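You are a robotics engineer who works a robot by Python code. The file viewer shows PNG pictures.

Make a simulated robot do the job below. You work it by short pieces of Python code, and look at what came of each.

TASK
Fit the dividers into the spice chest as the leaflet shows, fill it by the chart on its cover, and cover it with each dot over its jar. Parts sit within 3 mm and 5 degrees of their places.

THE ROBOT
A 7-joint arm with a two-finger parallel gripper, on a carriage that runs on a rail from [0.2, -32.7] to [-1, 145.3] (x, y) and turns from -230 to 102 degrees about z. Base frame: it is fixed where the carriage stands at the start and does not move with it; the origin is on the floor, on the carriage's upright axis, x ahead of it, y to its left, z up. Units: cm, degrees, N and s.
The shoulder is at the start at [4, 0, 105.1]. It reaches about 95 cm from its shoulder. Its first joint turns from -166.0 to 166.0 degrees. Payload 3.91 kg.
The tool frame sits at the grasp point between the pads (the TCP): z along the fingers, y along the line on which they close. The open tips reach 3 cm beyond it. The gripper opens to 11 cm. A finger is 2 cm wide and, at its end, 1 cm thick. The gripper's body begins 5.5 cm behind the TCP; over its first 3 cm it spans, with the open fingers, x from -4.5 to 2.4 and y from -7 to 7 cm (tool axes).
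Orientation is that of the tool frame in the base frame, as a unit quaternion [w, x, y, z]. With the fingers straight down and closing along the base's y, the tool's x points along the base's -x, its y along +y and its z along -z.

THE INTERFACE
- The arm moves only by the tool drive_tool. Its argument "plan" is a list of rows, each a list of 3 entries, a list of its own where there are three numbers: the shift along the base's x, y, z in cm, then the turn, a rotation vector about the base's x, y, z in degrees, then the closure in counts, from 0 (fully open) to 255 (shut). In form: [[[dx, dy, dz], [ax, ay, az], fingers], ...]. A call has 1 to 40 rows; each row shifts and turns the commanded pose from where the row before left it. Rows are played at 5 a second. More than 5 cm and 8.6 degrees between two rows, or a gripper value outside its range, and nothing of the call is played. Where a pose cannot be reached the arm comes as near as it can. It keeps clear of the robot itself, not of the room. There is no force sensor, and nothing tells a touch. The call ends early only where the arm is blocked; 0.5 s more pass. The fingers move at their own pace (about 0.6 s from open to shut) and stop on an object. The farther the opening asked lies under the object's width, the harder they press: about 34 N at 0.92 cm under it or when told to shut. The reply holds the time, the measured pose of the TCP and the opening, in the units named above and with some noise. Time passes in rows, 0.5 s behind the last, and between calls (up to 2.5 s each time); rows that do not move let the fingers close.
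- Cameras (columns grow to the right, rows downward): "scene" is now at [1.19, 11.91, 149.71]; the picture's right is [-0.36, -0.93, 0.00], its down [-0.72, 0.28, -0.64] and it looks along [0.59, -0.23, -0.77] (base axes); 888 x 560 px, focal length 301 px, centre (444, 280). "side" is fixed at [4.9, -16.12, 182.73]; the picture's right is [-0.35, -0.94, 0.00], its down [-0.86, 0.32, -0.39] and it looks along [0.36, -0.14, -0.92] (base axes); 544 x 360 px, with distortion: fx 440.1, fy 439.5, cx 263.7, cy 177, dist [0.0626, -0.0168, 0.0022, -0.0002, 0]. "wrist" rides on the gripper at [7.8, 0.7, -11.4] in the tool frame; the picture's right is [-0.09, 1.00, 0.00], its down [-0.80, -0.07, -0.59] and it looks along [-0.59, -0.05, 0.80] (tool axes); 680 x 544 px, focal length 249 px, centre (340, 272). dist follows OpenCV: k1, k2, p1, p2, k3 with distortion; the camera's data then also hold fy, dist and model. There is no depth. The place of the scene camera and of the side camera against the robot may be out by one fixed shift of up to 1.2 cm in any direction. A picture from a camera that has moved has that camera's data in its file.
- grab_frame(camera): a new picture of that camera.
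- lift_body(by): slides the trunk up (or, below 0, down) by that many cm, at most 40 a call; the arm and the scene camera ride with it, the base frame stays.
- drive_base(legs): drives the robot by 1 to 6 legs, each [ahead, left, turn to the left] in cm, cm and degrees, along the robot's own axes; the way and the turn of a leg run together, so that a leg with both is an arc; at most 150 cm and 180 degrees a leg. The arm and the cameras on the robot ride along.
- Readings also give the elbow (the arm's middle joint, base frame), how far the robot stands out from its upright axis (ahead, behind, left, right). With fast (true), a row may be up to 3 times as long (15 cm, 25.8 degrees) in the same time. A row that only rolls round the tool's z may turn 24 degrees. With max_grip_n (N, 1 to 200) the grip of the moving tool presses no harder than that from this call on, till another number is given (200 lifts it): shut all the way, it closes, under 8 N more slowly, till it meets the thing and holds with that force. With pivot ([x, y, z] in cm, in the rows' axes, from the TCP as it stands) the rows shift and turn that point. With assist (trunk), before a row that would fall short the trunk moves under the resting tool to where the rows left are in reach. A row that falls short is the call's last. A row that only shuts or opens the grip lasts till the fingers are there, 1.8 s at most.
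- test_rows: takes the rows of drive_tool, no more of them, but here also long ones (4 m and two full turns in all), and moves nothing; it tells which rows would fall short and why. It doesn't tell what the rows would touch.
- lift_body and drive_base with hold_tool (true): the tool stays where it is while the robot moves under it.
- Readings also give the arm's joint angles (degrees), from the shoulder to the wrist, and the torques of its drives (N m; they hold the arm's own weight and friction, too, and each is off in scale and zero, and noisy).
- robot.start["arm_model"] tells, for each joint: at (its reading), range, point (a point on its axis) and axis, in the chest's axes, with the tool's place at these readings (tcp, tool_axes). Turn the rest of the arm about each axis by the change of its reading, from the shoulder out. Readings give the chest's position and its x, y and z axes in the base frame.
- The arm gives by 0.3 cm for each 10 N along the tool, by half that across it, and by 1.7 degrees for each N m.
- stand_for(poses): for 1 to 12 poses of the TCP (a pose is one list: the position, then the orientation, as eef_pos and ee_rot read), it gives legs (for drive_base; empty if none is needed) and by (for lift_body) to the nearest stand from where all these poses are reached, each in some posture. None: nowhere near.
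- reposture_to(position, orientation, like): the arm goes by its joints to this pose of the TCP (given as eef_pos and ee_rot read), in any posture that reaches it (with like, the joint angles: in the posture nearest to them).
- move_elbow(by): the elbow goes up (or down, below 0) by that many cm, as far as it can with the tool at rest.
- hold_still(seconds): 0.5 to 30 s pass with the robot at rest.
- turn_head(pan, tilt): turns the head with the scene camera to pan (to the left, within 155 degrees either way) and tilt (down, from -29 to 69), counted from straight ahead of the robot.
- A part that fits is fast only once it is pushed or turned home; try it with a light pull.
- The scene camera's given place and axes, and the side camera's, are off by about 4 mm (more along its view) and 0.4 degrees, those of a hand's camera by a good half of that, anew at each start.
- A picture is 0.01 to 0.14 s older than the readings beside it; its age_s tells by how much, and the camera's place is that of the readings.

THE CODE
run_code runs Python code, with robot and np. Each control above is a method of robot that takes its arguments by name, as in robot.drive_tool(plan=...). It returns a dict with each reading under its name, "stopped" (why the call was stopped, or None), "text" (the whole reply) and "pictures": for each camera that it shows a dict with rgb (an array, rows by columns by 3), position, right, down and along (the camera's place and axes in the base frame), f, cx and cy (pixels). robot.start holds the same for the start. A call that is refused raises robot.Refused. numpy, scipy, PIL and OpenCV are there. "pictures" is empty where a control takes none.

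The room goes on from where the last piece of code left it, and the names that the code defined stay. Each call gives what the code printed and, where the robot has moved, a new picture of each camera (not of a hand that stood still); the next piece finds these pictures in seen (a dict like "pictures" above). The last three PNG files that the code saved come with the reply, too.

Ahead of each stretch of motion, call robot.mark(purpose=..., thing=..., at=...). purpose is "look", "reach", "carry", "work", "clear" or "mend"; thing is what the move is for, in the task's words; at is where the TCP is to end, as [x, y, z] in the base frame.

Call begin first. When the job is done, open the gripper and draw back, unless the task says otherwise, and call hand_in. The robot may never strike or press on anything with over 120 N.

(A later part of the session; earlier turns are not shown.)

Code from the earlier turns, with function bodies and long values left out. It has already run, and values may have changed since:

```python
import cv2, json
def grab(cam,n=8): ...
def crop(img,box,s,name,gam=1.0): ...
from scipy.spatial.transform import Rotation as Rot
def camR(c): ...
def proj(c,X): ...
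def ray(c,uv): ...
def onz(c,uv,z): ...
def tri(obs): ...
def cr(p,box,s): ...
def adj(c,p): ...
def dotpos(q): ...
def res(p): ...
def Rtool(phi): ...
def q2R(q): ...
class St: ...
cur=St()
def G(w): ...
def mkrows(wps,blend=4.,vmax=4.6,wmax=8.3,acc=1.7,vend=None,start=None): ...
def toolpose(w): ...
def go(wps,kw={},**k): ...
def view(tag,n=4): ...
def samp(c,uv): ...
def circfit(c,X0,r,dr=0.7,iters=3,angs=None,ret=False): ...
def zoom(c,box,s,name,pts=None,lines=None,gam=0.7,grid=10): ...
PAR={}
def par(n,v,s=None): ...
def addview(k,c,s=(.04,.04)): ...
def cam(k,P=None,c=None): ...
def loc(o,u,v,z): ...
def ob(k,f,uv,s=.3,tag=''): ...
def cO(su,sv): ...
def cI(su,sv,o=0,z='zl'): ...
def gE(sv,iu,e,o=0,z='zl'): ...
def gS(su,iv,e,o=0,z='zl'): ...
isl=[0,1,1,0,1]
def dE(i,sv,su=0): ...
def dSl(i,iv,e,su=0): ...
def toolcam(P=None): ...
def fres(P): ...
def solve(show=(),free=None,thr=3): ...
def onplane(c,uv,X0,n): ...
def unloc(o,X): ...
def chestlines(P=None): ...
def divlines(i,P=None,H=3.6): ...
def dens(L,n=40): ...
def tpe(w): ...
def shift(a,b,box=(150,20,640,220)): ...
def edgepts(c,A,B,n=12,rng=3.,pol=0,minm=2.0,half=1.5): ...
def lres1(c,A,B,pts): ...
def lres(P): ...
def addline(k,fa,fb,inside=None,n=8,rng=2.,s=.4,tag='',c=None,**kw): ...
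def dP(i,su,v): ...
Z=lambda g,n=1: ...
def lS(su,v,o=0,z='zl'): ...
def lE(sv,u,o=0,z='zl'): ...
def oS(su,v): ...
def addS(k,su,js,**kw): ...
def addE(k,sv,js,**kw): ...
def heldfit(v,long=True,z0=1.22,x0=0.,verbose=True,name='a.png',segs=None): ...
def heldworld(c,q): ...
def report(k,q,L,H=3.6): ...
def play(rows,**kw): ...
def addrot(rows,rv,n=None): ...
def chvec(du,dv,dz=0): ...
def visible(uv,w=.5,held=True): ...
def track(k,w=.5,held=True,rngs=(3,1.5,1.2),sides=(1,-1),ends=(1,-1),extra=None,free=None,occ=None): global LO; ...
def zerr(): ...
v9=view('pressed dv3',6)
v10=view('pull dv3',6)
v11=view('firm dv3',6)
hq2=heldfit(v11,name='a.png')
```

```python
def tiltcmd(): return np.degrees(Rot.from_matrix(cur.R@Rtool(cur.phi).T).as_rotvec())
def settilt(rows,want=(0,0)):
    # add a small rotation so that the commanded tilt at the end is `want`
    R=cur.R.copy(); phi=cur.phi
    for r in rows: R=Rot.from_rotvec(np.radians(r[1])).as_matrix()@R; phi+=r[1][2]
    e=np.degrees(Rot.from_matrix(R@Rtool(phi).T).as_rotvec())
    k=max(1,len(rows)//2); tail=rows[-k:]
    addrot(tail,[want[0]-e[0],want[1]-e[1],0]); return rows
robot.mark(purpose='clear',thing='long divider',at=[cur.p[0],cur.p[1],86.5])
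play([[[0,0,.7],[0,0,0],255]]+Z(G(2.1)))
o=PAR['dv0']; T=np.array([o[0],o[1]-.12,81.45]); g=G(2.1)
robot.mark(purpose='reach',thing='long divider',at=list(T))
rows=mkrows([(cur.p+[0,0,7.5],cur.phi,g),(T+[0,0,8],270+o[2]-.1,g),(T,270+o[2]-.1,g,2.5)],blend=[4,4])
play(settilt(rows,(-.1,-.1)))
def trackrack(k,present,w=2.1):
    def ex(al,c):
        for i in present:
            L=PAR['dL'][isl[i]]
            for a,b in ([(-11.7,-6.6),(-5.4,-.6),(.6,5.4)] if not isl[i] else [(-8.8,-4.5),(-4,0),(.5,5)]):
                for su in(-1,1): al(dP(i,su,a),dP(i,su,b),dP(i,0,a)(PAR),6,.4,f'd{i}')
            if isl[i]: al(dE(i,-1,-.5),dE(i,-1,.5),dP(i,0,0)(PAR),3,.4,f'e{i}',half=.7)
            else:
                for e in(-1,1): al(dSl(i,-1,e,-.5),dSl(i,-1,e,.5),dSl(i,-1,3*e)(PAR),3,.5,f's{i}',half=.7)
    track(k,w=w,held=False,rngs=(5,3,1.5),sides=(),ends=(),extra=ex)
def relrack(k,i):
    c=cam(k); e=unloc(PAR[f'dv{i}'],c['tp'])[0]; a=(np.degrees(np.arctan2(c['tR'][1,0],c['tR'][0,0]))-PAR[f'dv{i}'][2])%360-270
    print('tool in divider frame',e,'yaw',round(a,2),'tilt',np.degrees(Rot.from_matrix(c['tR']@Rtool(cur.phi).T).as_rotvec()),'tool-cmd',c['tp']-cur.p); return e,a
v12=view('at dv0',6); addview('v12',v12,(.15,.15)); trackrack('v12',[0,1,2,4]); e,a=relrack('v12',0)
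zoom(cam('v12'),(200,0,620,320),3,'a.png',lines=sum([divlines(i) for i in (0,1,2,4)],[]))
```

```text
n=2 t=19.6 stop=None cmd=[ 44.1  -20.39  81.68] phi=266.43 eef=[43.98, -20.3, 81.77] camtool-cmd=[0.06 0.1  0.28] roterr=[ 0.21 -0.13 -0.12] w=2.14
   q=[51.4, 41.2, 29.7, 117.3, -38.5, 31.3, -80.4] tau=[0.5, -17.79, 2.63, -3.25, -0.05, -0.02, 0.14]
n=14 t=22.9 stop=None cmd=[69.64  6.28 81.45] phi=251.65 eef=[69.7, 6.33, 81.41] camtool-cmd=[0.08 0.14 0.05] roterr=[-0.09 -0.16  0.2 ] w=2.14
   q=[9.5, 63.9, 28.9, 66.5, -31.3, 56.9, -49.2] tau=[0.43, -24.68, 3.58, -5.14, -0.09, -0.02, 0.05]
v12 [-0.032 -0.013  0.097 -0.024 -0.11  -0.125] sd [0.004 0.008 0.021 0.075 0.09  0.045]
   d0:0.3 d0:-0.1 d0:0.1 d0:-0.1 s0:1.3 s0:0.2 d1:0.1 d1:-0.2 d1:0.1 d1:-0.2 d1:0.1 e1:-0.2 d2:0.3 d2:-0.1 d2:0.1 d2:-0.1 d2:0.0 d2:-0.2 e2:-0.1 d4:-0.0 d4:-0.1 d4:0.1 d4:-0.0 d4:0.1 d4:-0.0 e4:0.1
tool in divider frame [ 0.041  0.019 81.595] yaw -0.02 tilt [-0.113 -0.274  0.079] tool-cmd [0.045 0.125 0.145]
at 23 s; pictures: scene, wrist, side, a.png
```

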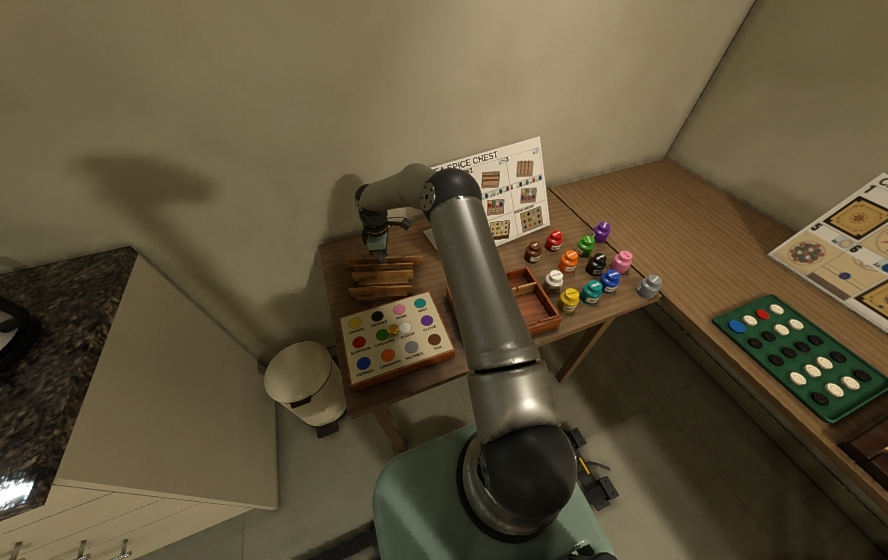

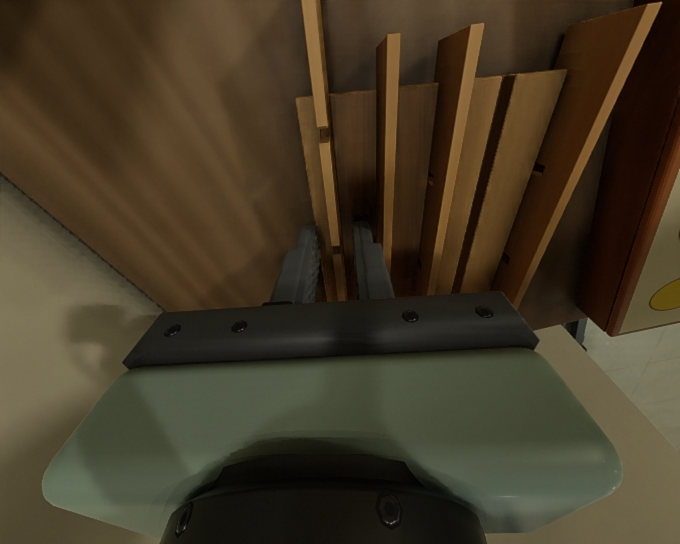

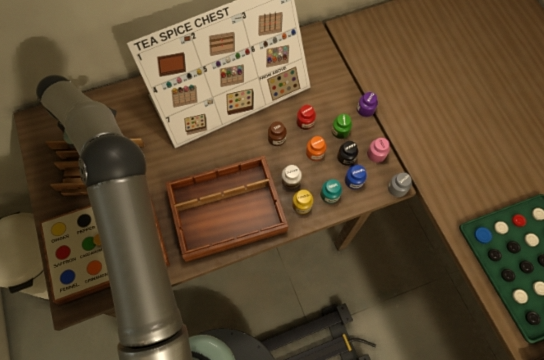

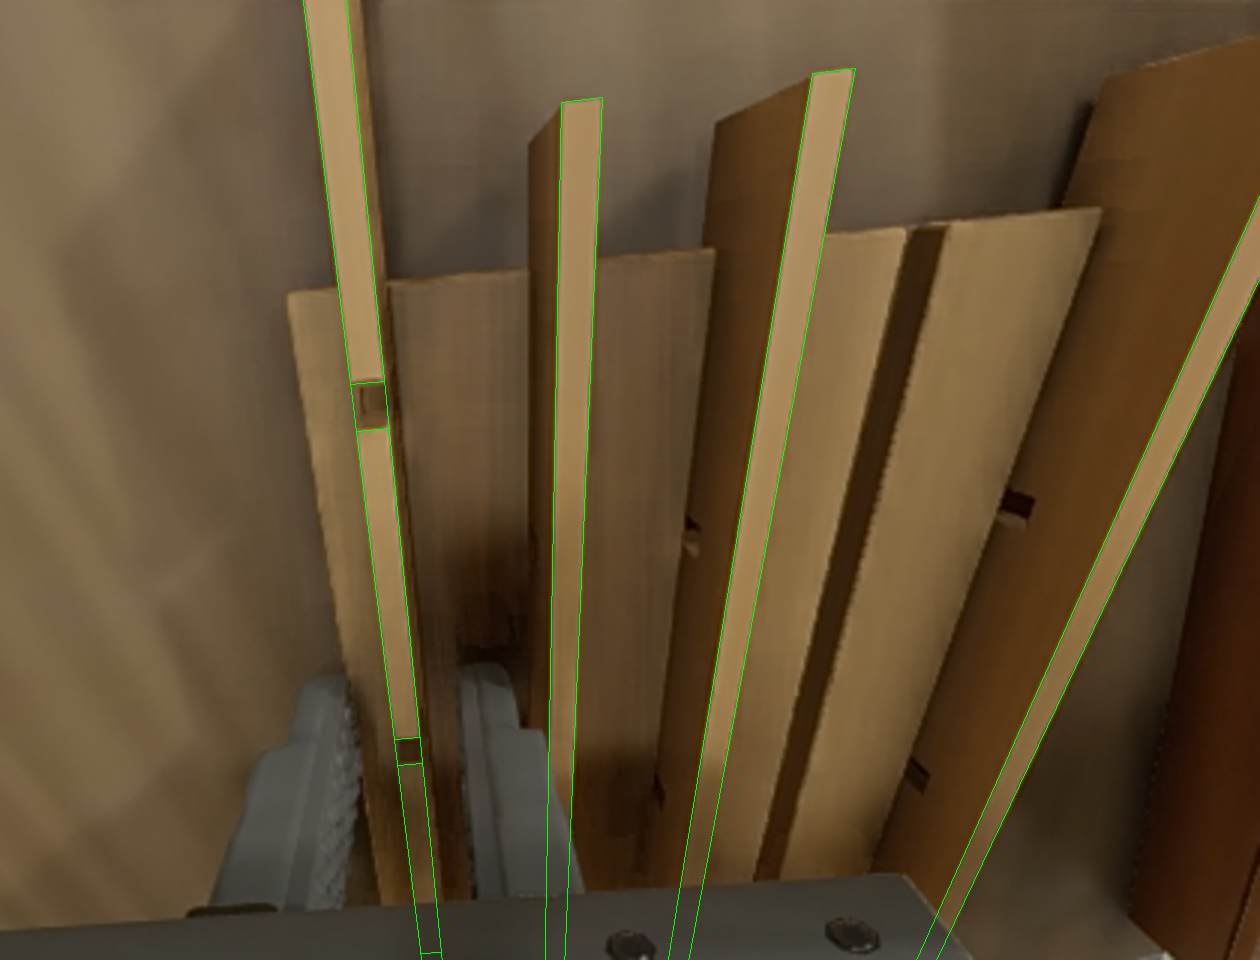

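```python
play([[[-.04,0,-.05],[0,0,0],int(G(1.4))]]+Z(255))
vg=view('gripped dv0'); hq=heldfit(vg,z0=1.28,name=None)
ch=PAR['chest']; T=loc(ch,-3.0,hq[0],81.4+3.6+hq[2])+[-.02,-.1,-.08]
robot.mark(purpose='carry',thing='long divider',at=[T[0],T[1],81.9])
p0=cur.p.copy()
rows=mkrows([(p0+[0,0,3],cur.phi,255,2.2),(p0+[0,0,9],cur.phi,255),(T+[0,0,5],266.38,255),(T,266.38,255,2.2)],blend=[.5,3.5,3.5])
play(settilt(rows,(0,0))+Z(255))
v13=view('above groove dv0',6); addview('v13',v13,(.1,.15))
def occ_long(us):
    def f(c,pts):
        ok=np.ones(len(pts),bool)
        for u in us:
            box=np.array([loc(PAR['chest'],u+a,b,z) for a in(-.25,.25) for b in(-12,12) for z in(77.1,80.7)])
            hull=cv2.convexHull(proj(c,box).astype(np.float32))
            ok&=np.array([cv2.pointPolygonTest(hull,(float(p[0]),float(p[1])),True)<-2 for p in pts])
        return ok
    return f
track('v13',occ=occ_long([3]))
hq=heldfit(v13,z0=1.28,name=None); E=report('v13',hq,12.03)
zoom(cam('v13'),(60,0,530,320),3,'a.png',lines=chestlines())
```

```text
n=2 t=23.9 stop=None cmd=[69.6   6.28 81.4 ] phi=251.65 eef=[69.55, 6.43, 81.5] camtool-cmd=[0.05 0.06 0.09] roterr=[-0.02 -0.2   0.11] w=0.4
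   q=[9.5, 63.7, 28.9, 66.8, -31.3, 56.7, -49.1] tau=[0.02, -25.15, 3.66, -5.44, 0.07, 0.0, 0.01]
held [ 0.027 -0.001  1.312 -0.146 -0.037] [(10, np.float64(0.11)), (10, np.float64(-0.12)), (10, np.float64(0.22)), (10, np.float64(-0.24)), (3, np.float64(-0.48)), (3, np.float64(0.65))]
n=16 t=27.5 stop=None cmd=[ 38.12 -19.96  86.23] phi=266.38 eef=[38.01, -19.96, 86.23] camtool-cmd=[ 0.01  0.03 -0.1 ] roterr=[ 0.12  0.13 -0.13] w=0.4
   q=[59.0, 30.7, 33.1, 127.6, -33.2, 30.5, -86.4] tau=[0.09, -14.74, 2.11, -3.66, -0.02, 0.04, 0.08]
v13 [-0.019  0.016  0.112 -0.059 -0.05  -0.048] sd [0.016 0.013 0.014 0.071 0.101 0.036]
   S1,0:-0.0 S1,1:-0.1 S1,2:-0.0 g1,-1,-1:1.1 g1,-1,1:-0.8 g1,0,-1:0.5 g1,0,1:-0.2 g1,1,-1:-0.3 g1,1,1:-0.1 S-1,0:0.1 S-1,1:-0.0 S-1,2:0.1 S-1,3:0.0 g-1,-1,-1:-0.2 g-1,-1,1:0.0 g-1,0,-1:0.1 g-1,0,1:0.3 g-1,1,-1:0.2 g-1,1,1:-0.1 E-1,2:0.1
held [ 0.054  0.002  1.459 -0.137 -0.052] [(10, np.float64(0.1)), (10, np.float64(-0.13)), (10, np.float64(0.51)), (10, np.float64(-0.36)), (3, np.float64(-0.36)), (3, np.float64(0.39))]
bottom edge in chest frame
 [[ -3.087 -12.106  81.163]
 [ -3.032  -0.076  81.187]
 [ -2.977  11.954  81.21 ]] 
 tool-cmd [-0.005  0.044  0.014] [ 0.064  0.082 -0.177]
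at 28 s; pictures: scene, wrist, side, a.png
```

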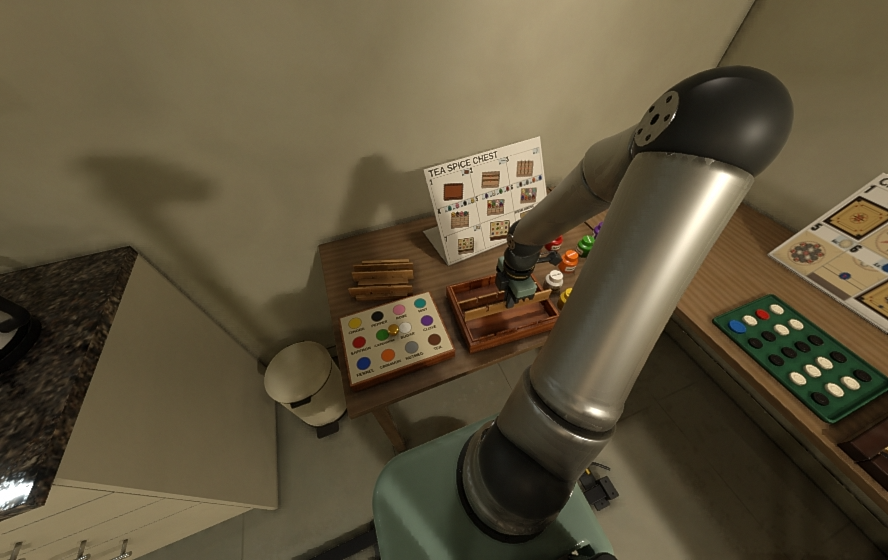

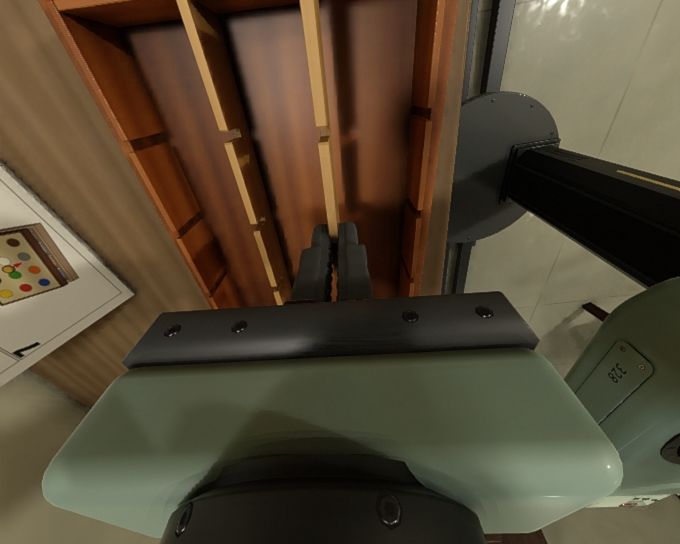

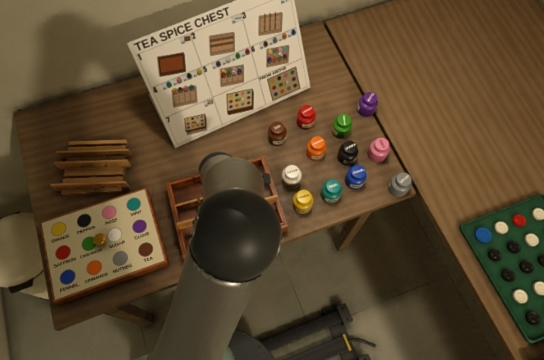

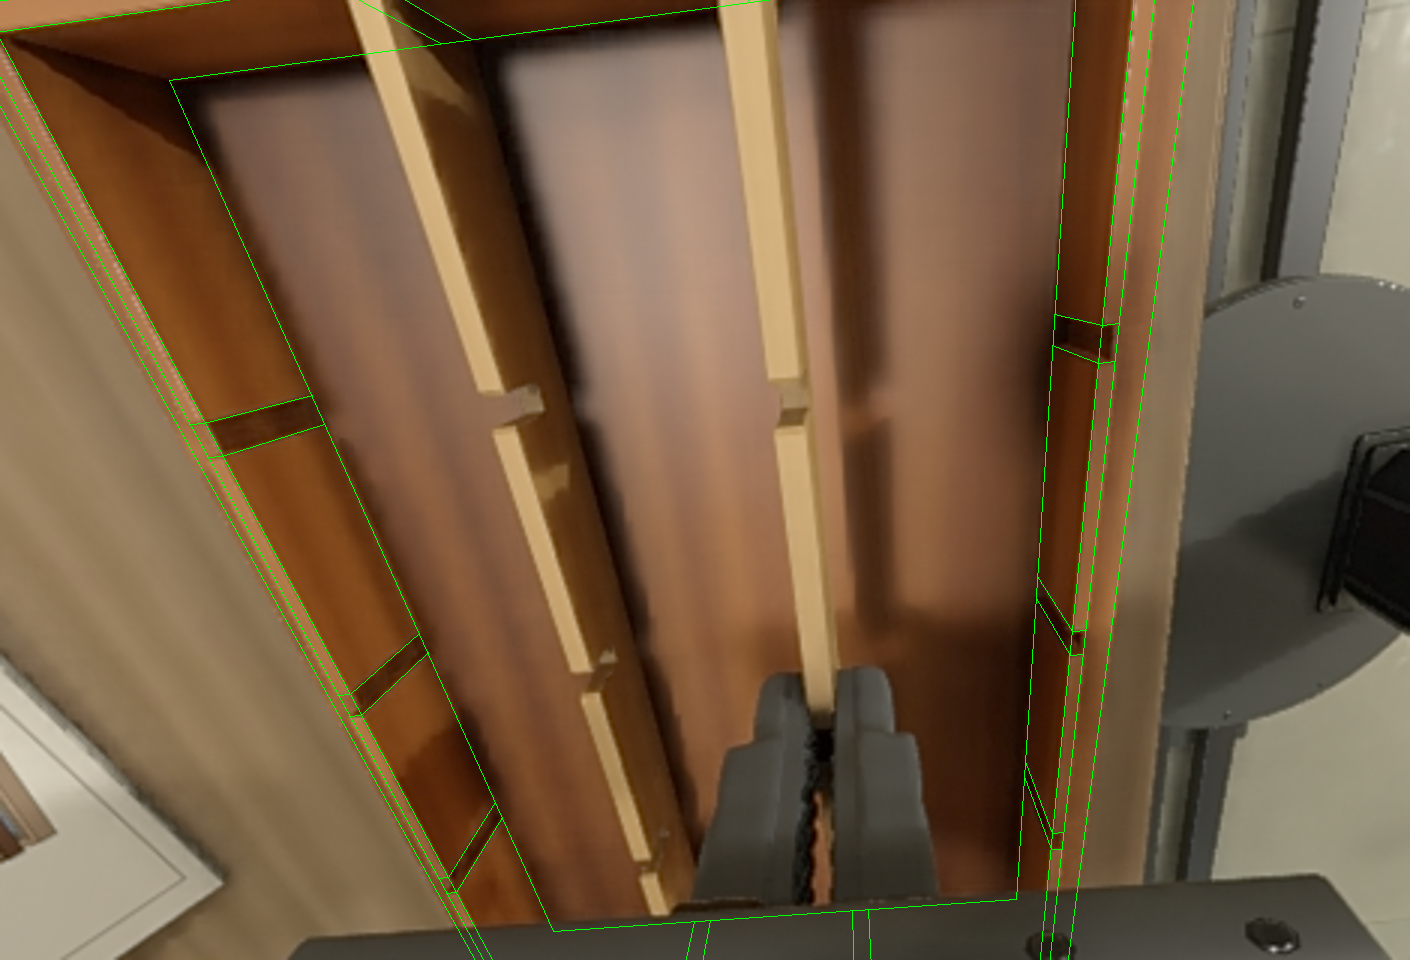

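```python
robot.mark(purpose='work',thing='long divider',at=[cur.p[0],cur.p[1],81.9])
hq=np.array([.035,0,1.29,-.14,-.04])
d=chvec(.03,.07,-.25)
play([[list(map(float,d)),[0,0,.22],255],[[0,0,-.3],[0,0,0],255],[[0,0,-.35],[0,0,0],255]])
v14=view('entering dv0',6); addview('v14',v14,(.1,.15)); track('v14',occ=occ_long([3]))
h2=heldfit(v14,z0=1.28,name=None); E=report('v14',hq,12.03)
ze=cam('v14')['tp'][2]-cur.p[2]
if ze<.17 and abs(h2[0]-.05)<.04 and abs(E[:,0]+3).max()<.08:
    d=chvec(-3-E[1,0],-E[1,1],-.3)
    play([[list(map(float,d)),[0,0,0],255],[[0,0,-.5],[0,0,0],255],[[0,0,-.6],[0,0,0],255],[[0,0,-.7],[0,0,0],255],[[0,0,-.7],[0,0,0],255],[[0,0,-.5],[0,0,0],255],[[0,0,-.35],[0,0,0],255]])
    v15=view('down dv0',6); addview('v15',v15,(.1,.15)); track('v15',occ=occ_long([3]))
    h2=heldfit(v15,z0=1.28,name=None); E=report('v15',hq,12.03)
```

```text
n=3 t=28.5 stop=None cmd=[ 38.15 -19.89  85.33] phi=266.60 eef=[38.15, -19.83, 85.24] camtool-cmd=[0.1  0.07 0.25] roterr=[0.18 0.16 0.13] w=0.4
   q=[58.0, 31.7, 32.2, 127.5, -34.4, 29.6, -85.7] tau=[-0.58, -15.06, 2.04, -3.31, -0.04, -0.05, 0.08]
v14 [-0.044 -0.047 -0.064 -0.07  -0.006 -0.078] sd [0.014 0.014 0.014 0.072 0.099 0.042]
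   S1,0:0.0 S1,1:-0.1 S1,2:0.1 g1,-1,1:-0.2 g1,0,-1:0.6 g1,0,1:0.1 g1,1,-1:-0.2 S-1,0:-0.0 S-1,1:0.1 S-1,2:-0.0 g-1,-1,-1:-0.6 g-1,-1,1:0.4 g-1,0,-1:-0.0 g-1,0,1:-0.0 g-1,1,-1:0.1 g-1,1,1:-0.0
held [ 0.054  0.001  1.462  0.065 -0.053] [(10, np.float64(0.09)), (10, np.float64(-0.11)), (10, np.float64(0.44)), (10, np.float64(-0.39)), (3, np.float64(-0.32)), (3, np.float64(0.36))]
bottom edge in chest frame
 [[ -2.904 -12.029  80.597]
 [ -2.944   0.001  80.628]
 [ -2.984  12.031  80.658]] 
 tool-cmd [0.055 0.025 0.186] [0.114 0.156 0.051]
at 28 s; pictures: scene, wrist, side
```

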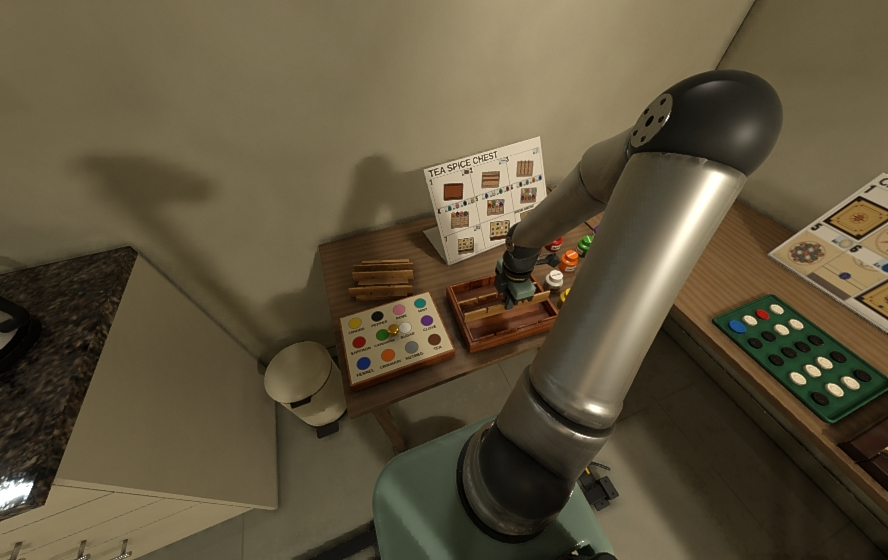

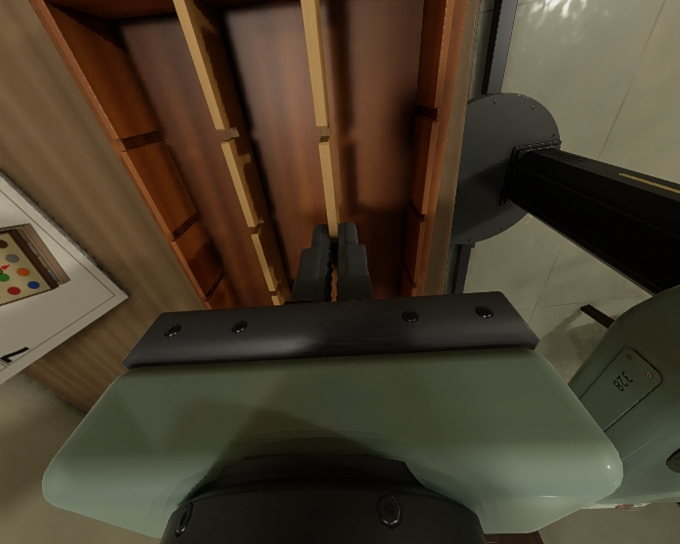

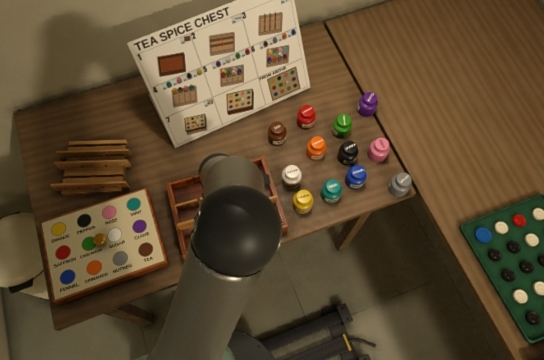

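```python
d=chvec(-.06,.02,-.2)
play([[list(map(float,d)),[0,0,-.15],255],[[0,0,-.4],[0,0,0],255],[[0,0,-.45],[0,0,0],255]])
v15=view('entering dv0 b',6); addview('v15',v15,(.1,.15)); track('v15',occ=occ_long([3]))
h2=heldfit(v15,z0=1.28,name=None); E=report('v15',hq,12.03)
ze=cam('v15')['tp'][2]-cur.p[2]
if ze<.25 and abs(h2[0]-.05)<.04:
    d=chvec(-3-E[1,0],-E[1,1],-.5); dz=E[1,2]-77.05+.25-.5
    play([[list(map(float,d)),[0,0,0],255]]+[[[0,0,-float(dz*f)],[0,0,0],255] for f in(.3,.3,.25,.15)])
    v16=view('down dv0',6); addview('v16',v16,(.1,.15)); track('v16',occ=occ_long([3]))
    h2=heldfit(v16,z0=1.28,name=None); E=report('v16',hq,12.03)
```

```text
n=3 t=29.4 stop=None cmd=[ 38.09 -19.86  84.28] phi=266.45 eef=[38.05, -19.83, 84.21] camtool-cmd=[0.02 0.11 0.03] roterr=[0.11 0.16 0.25] w=0.4
   q=[56.7, 33.0, 30.5, 127.5, -35.9, 28.1, -84.5] tau=[-0.25, -14.74, 2.03, -3.58, -0.09, -0.1, 0.03]
v15 [ 0.056 -0.152  0.062  0.002 -0.128 -0.029] sd [0.017 0.012 0.018 0.074 0.132 0.044]
   S1,0:0.0 S1,1:-0.1 S1,2:0.1 g1,-1,-1:1.2 g1,-1,1:-0.3 g1,0,-1:0.2 g1,0,1:0.2 S-1,0:-0.0 S-1,1:0.1 S-1,2:-0.1 g-1,-1,-1:-0.2 g-1,-1,1:0.5 g-1,0,-1:-0.1 g-1,0,1:0.1
held [ 0.055 -0.001  1.459  0.046 -0.053] [(10, np.float64(0.09)), (10, np.float64(-0.12)), (10, np.float64(0.44)), (10, np.float64(-0.38)), (3, np.float64(-0.33)), (3, np.float64(0.36))]
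bottom edge in chest frame
 [[ -2.922 -12.069  79.452]
 [ -2.967  -0.04   79.484]
 [ -3.012  11.99   79.516]] 
 tool-cmd [ 0.078 -0.038  0.092] [0.115 0.032 0.224]
n=5 t=30.5 stop=None cmd=[ 38.06 -19.82  81.6 ] phi=266.45 eef=[38.08, -19.93, 82.11] camtool-cmd=[-0.01  0.13  0.72] roterr=[0.03 0.16 0.06] w=0.4
   q=[54.7, 35.9, 28.3, 127.4, -40.0, 25.7, -80.6] tau=[-0.9, -9.72, 2.21, 0.21, 0.15, -0.51, 0.01]
v16 [ 0.101 -0.072  0.    -0.065  0.147 -0.036] sd [0.025 0.012 0.029 0.083 0.229 0.047]
   S1,0:-0.0 S1,1:-0.1 S1,2:0.2 g1,-1,-1:0.2 g1,0,-1:-0.4 g1,0,1:-0.7 S-1,0:-0.1 S-1,1:0.1 S-1,2:-0.0 g-1,-1,-1:0.8 g-1,-1,1:-0.4
held [ 0.063 -0.001  1.423 -0.035 -0.053] [(10, np.float64(0.1)), (10, np.float64(-0.13)), (10, np.float64(0.39)), (10, np.float64(-0.36)), (3, np.float64(-0.3)), (3, np.float64(0.34))]
bottom edge in chest frame
 [[ -3.015 -11.946  77.434]
 [ -3.019   0.084  77.431]
 [ -3.022  12.114  77.429]] 
 tool-cmd [0.088 0.06  0.723] [-0.034  0.308  0.028]
at 31 s; pictures: scene, wrist, side
```

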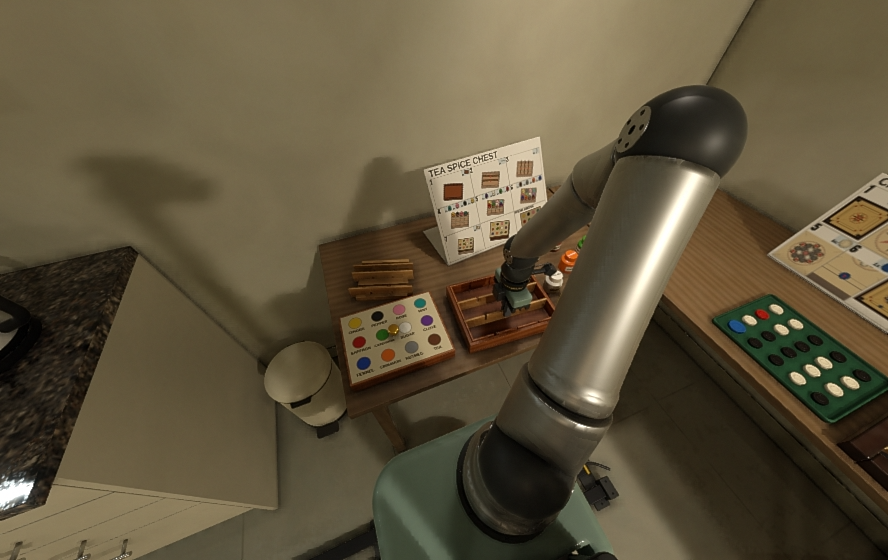

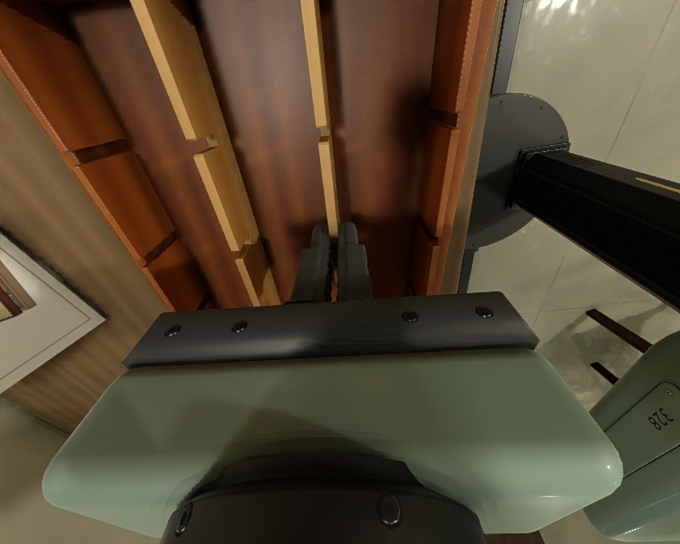

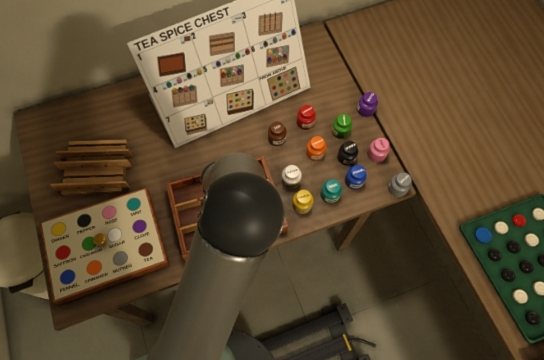

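```python
robot.mark(purpose='clear',thing='long divider',at=[cur.p[0],cur.p[1],86.5])
play([[[0,0,.55],[0,0,0],255]]+Z(G(2.1)))
v17=view('released dv0',6); addview('v17',v17,(.1,.15)); track('v17',w=2.1,occ=occ_long([3]))
h2=heldfit(v17,z0=1.6,name='a.png'); E=report('v17',h2,12.03)
zoom(cam('v17'),(0,0,500,320),3,'b.png',lines=chestlines())
```

```text
n=2 t=31.2 stop=None cmd=[ 38.06 -19.82  82.15] phi=266.45 eef=[38.17, -19.72, 82.15] camtool-cmd=[0.06 0.1  0.13] roterr=[0.11 0.1  0.18] w=2.11
   q=[54.7, 35.7, 28.3, 127.6, -39.9, 25.6, -80.5] tau=[0.18, -15.97, 2.16, -2.88, -0.05, -0.04, 0.03]
v17 [ 0.023  0.011  0.001 -0.134 -0.093 -0.133] sd [0.012 0.012 0.017 0.084 0.12  0.051]
   S1,0:-0.0 S1,1:-0.1 S1,2:0.2 g1,-1,1:-0.4 g1,0,-1:0.3 g1,0,1:0.3 S-1,0:-0.1 S-1,1:0.1 S-1,2:-0.2 g-1,-1,-1:-0.6 g-1,-1,1:0.4 g-1,0,-1:-0.1 g-1,0,1:0.2
held [ 0.159  0.021  1.617 -0.051 -0.034] [(10, np.float64(-0.0)), (10, np.float64(-0.0)), (10, np.float64(0.3)), (10, np.float64(-0.29)), (3, np.float64(-0.45)), (3, np.float64(0.56))]
bottom edge in chest frame
 [[ -3.03  -12.016  77.055]
 [ -3.019   0.014  77.058]
 [ -3.007  12.044  77.061]] 
 tool-cmd [0.087 0.112 0.126] [-0.02   0.008  0.045]
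at 31 s; pictures: scene, wrist, side, a.png, b.png
```

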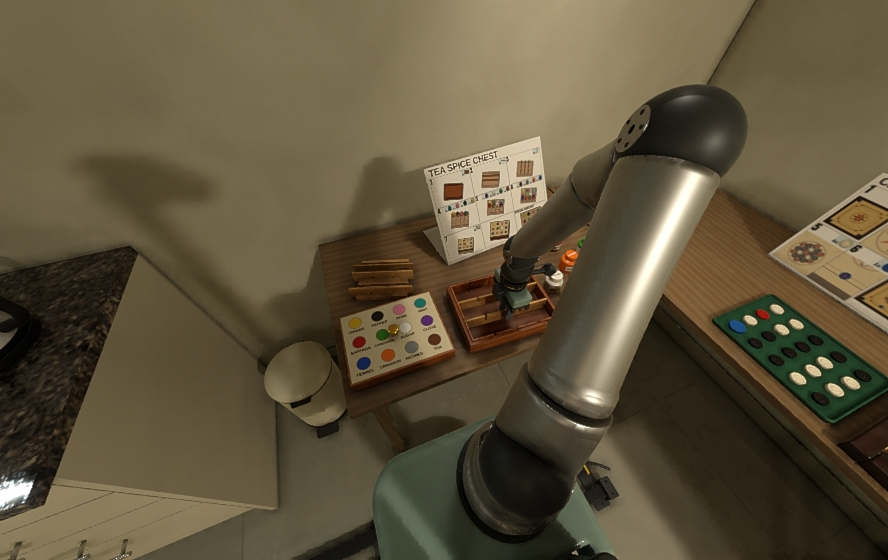

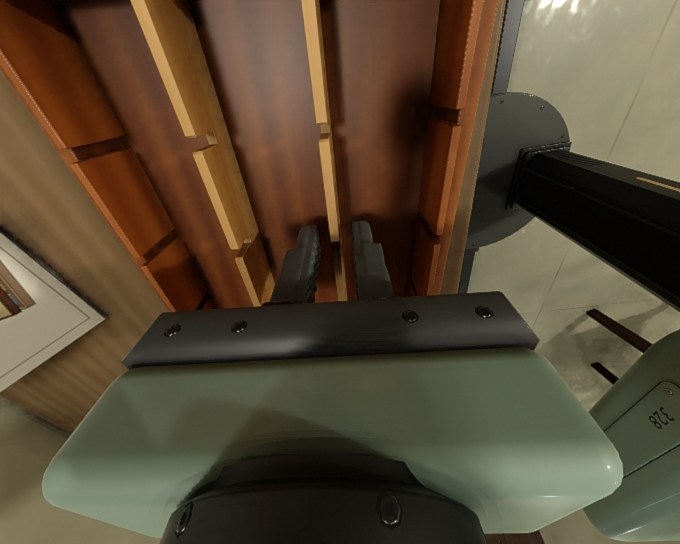

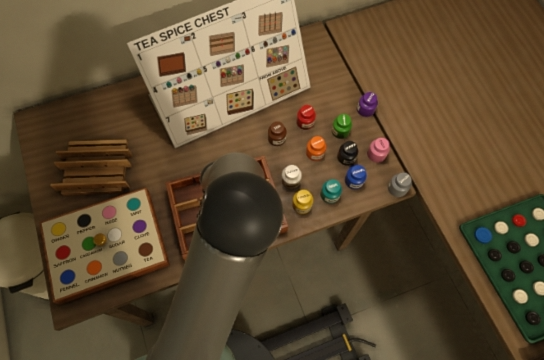

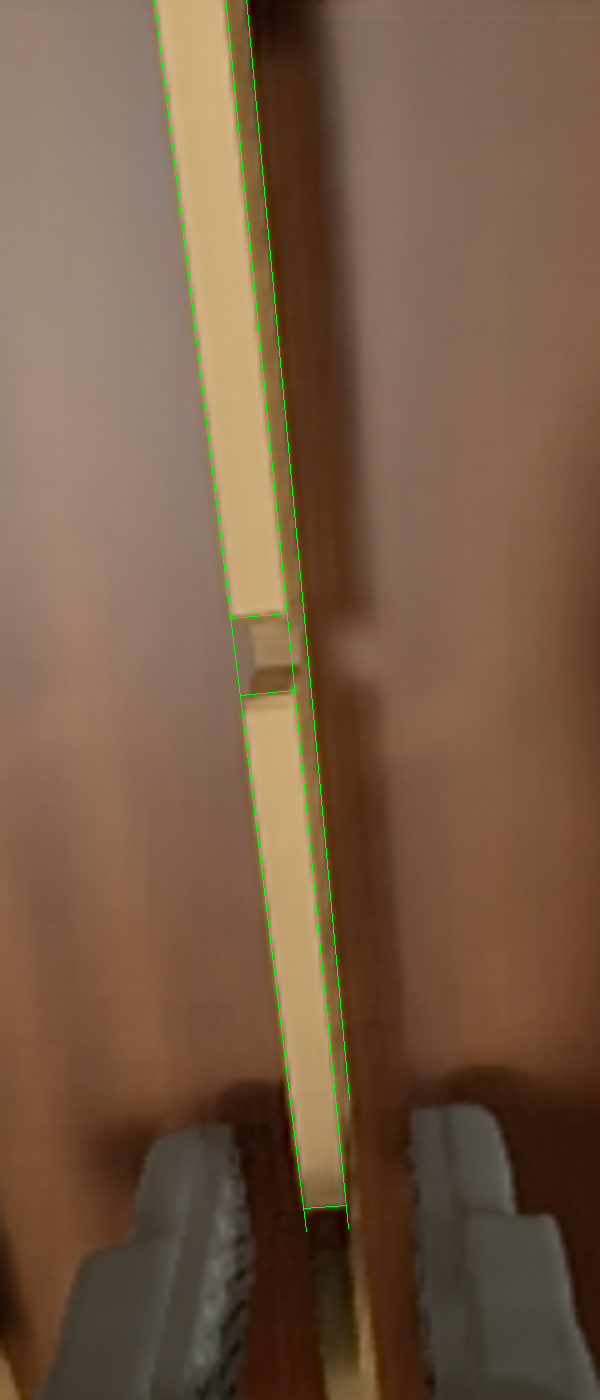

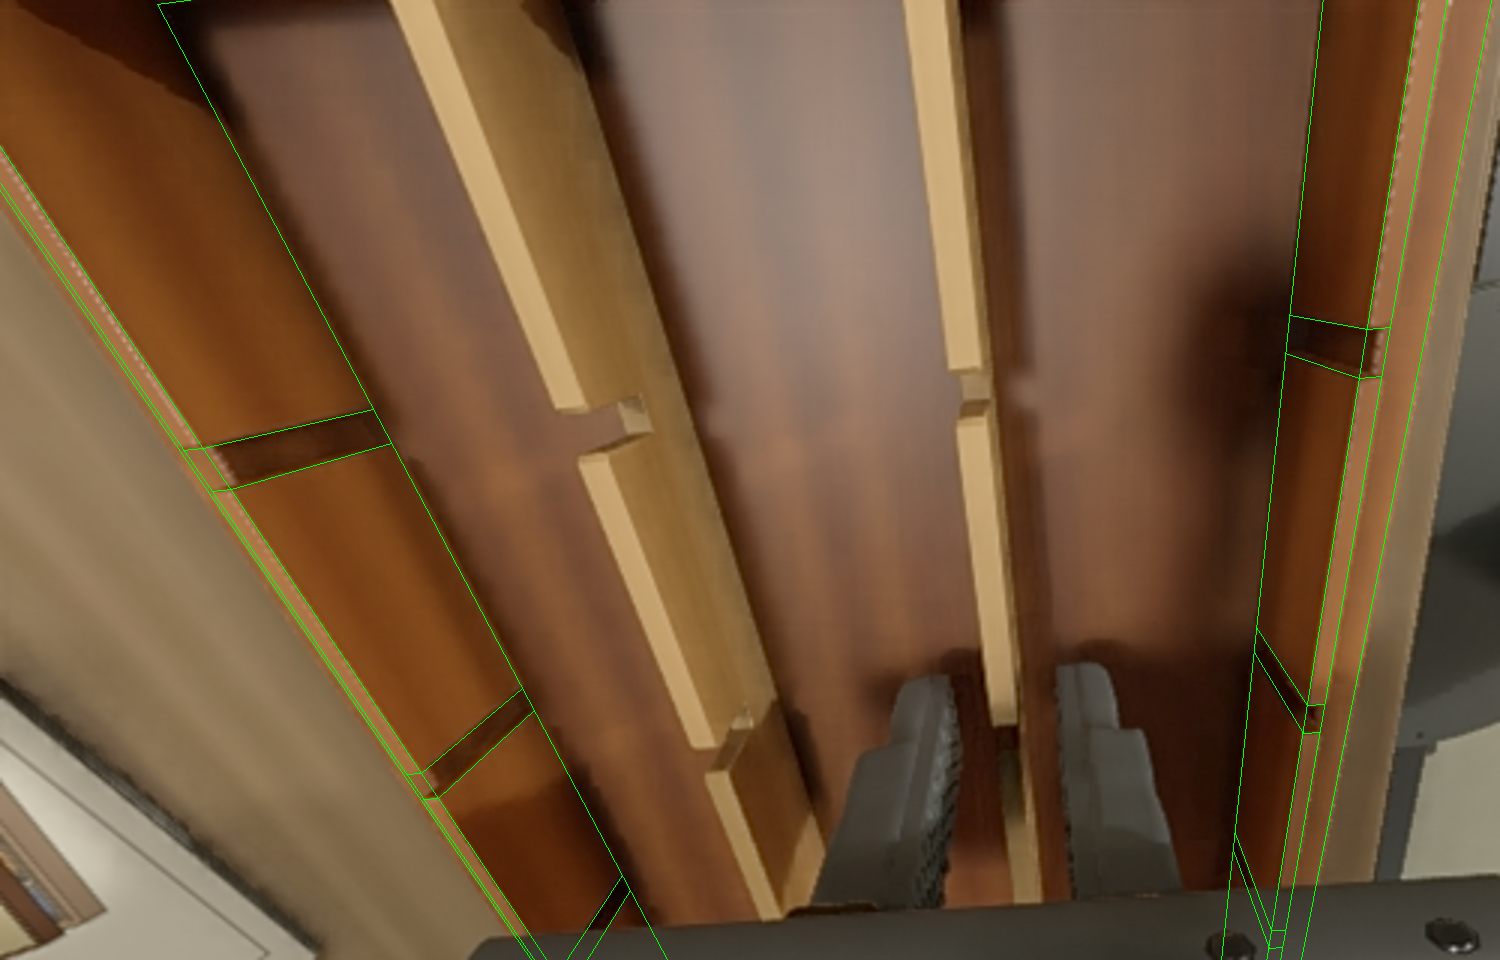

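```python
def reach_rack(i,present,name):
    o=PAR[f'dv{i}']; T=np.array([o[0]-.03,o[1]-.12,81.3]); g=G(2.1)
    robot.mark(purpose='reach',thing='short divider',at=list(T))
    up=cur.p.copy(); up[2]=89.3
    rows=mkrows([(up,cur.phi,g),(T+[0,0,8],270+o[2]-.1,g),(T,270+o[2]-.1,g,2.5)],blend=[4,4])
    play(settilt(rows,(-.05,0)))
    v=view(name,6); addview(name,v,(.15,.15)); trackrack(name,present); e,a=relrack(name,i)
    zoom(cam(name),(100,0,520,320),3,'a.png',lines=sum([divlines(j) for j in present],[]))
    return v,e,a
v18,e,a=reach_rack(4,[1,2,4],'v18')
```

```text
n=14 t=34.5 stop=None cmd=[58.3  10.07 81.3 ] phi=251.62 eef=[58.22, 10.12, 81.35] camtool-cmd=[0.04 0.04 0.24] roterr=[0.25 0.1  0.02] w=2.11
   q=[9.7, 50.9, 28.5, 95.4, -33.0, 42.4, -36.8] tau=[-0.15, -21.14, 3.29, -4.57, -0.06, -0.01, 0.03]
v18 [ 0.037 -0.06  -0.003 -0.016 -0.065 -0.064] sd [0.009 0.007 0.024 0.09  0.128 0.049]
   d1:0.0 d1:-0.1 d1:0.0 d1:-0.1 d1:0.0 d1:-0.0 e1:-0.0 d2:0.1 d2:0.0 d2:0.0 d2:0.0 d2:-0.0 d2:0.0 e2:0.0 d4:0.3 d4:-0.3 d4:-0.0 d4:-0.3 e4:-0.0
tool in divider frame [ 0.087 -0.116 81.533] yaw -0.14 tilt [ 0.23   0.031 -0.039] tool-cmd [ 0.076 -0.017  0.233]
at 34 s; pictures: scene, wrist, side, a.png
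```

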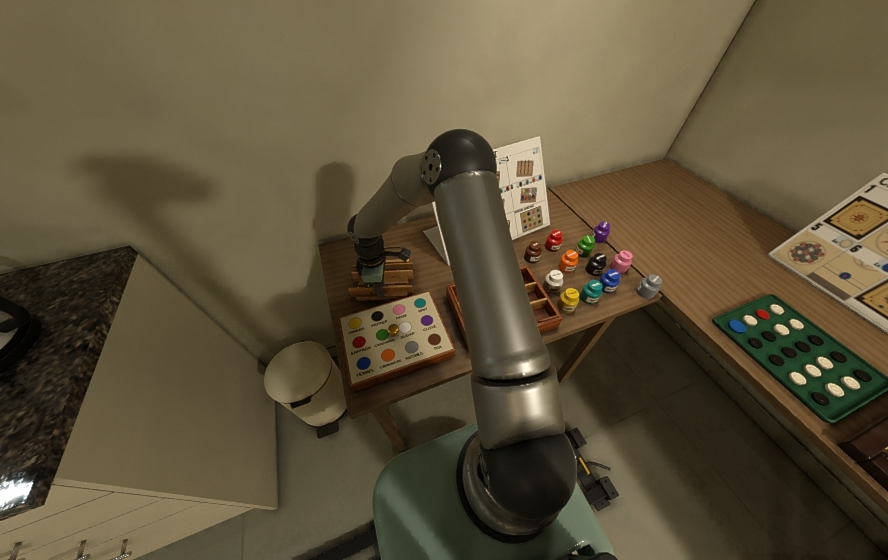

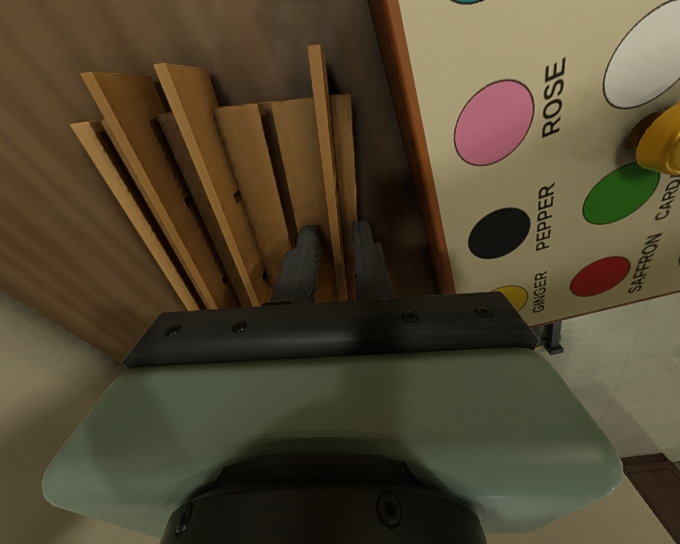

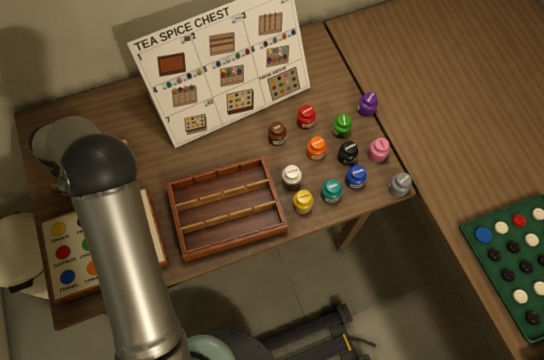

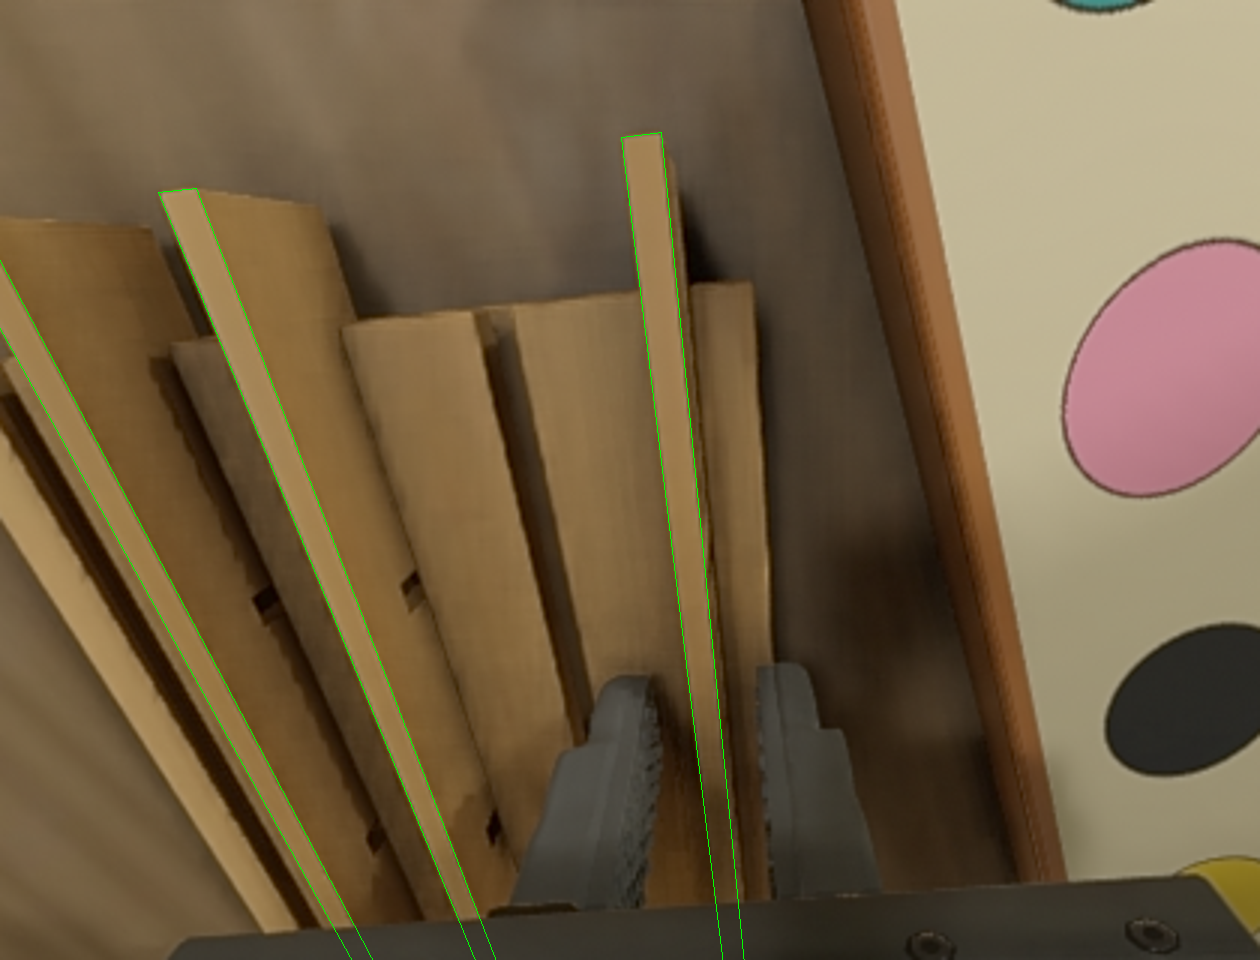

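```python
zoom(v18,(140,50,290,295),5,'a.png',gam=.5); zoom(v12,(490,0,670,280),5,'b.png',gam=.5); zoom(v18,(295,30,355,110),12,'c.png',gam=.5)
```

```text
at 34 s; pictures: a.png, b.png, c.png
```

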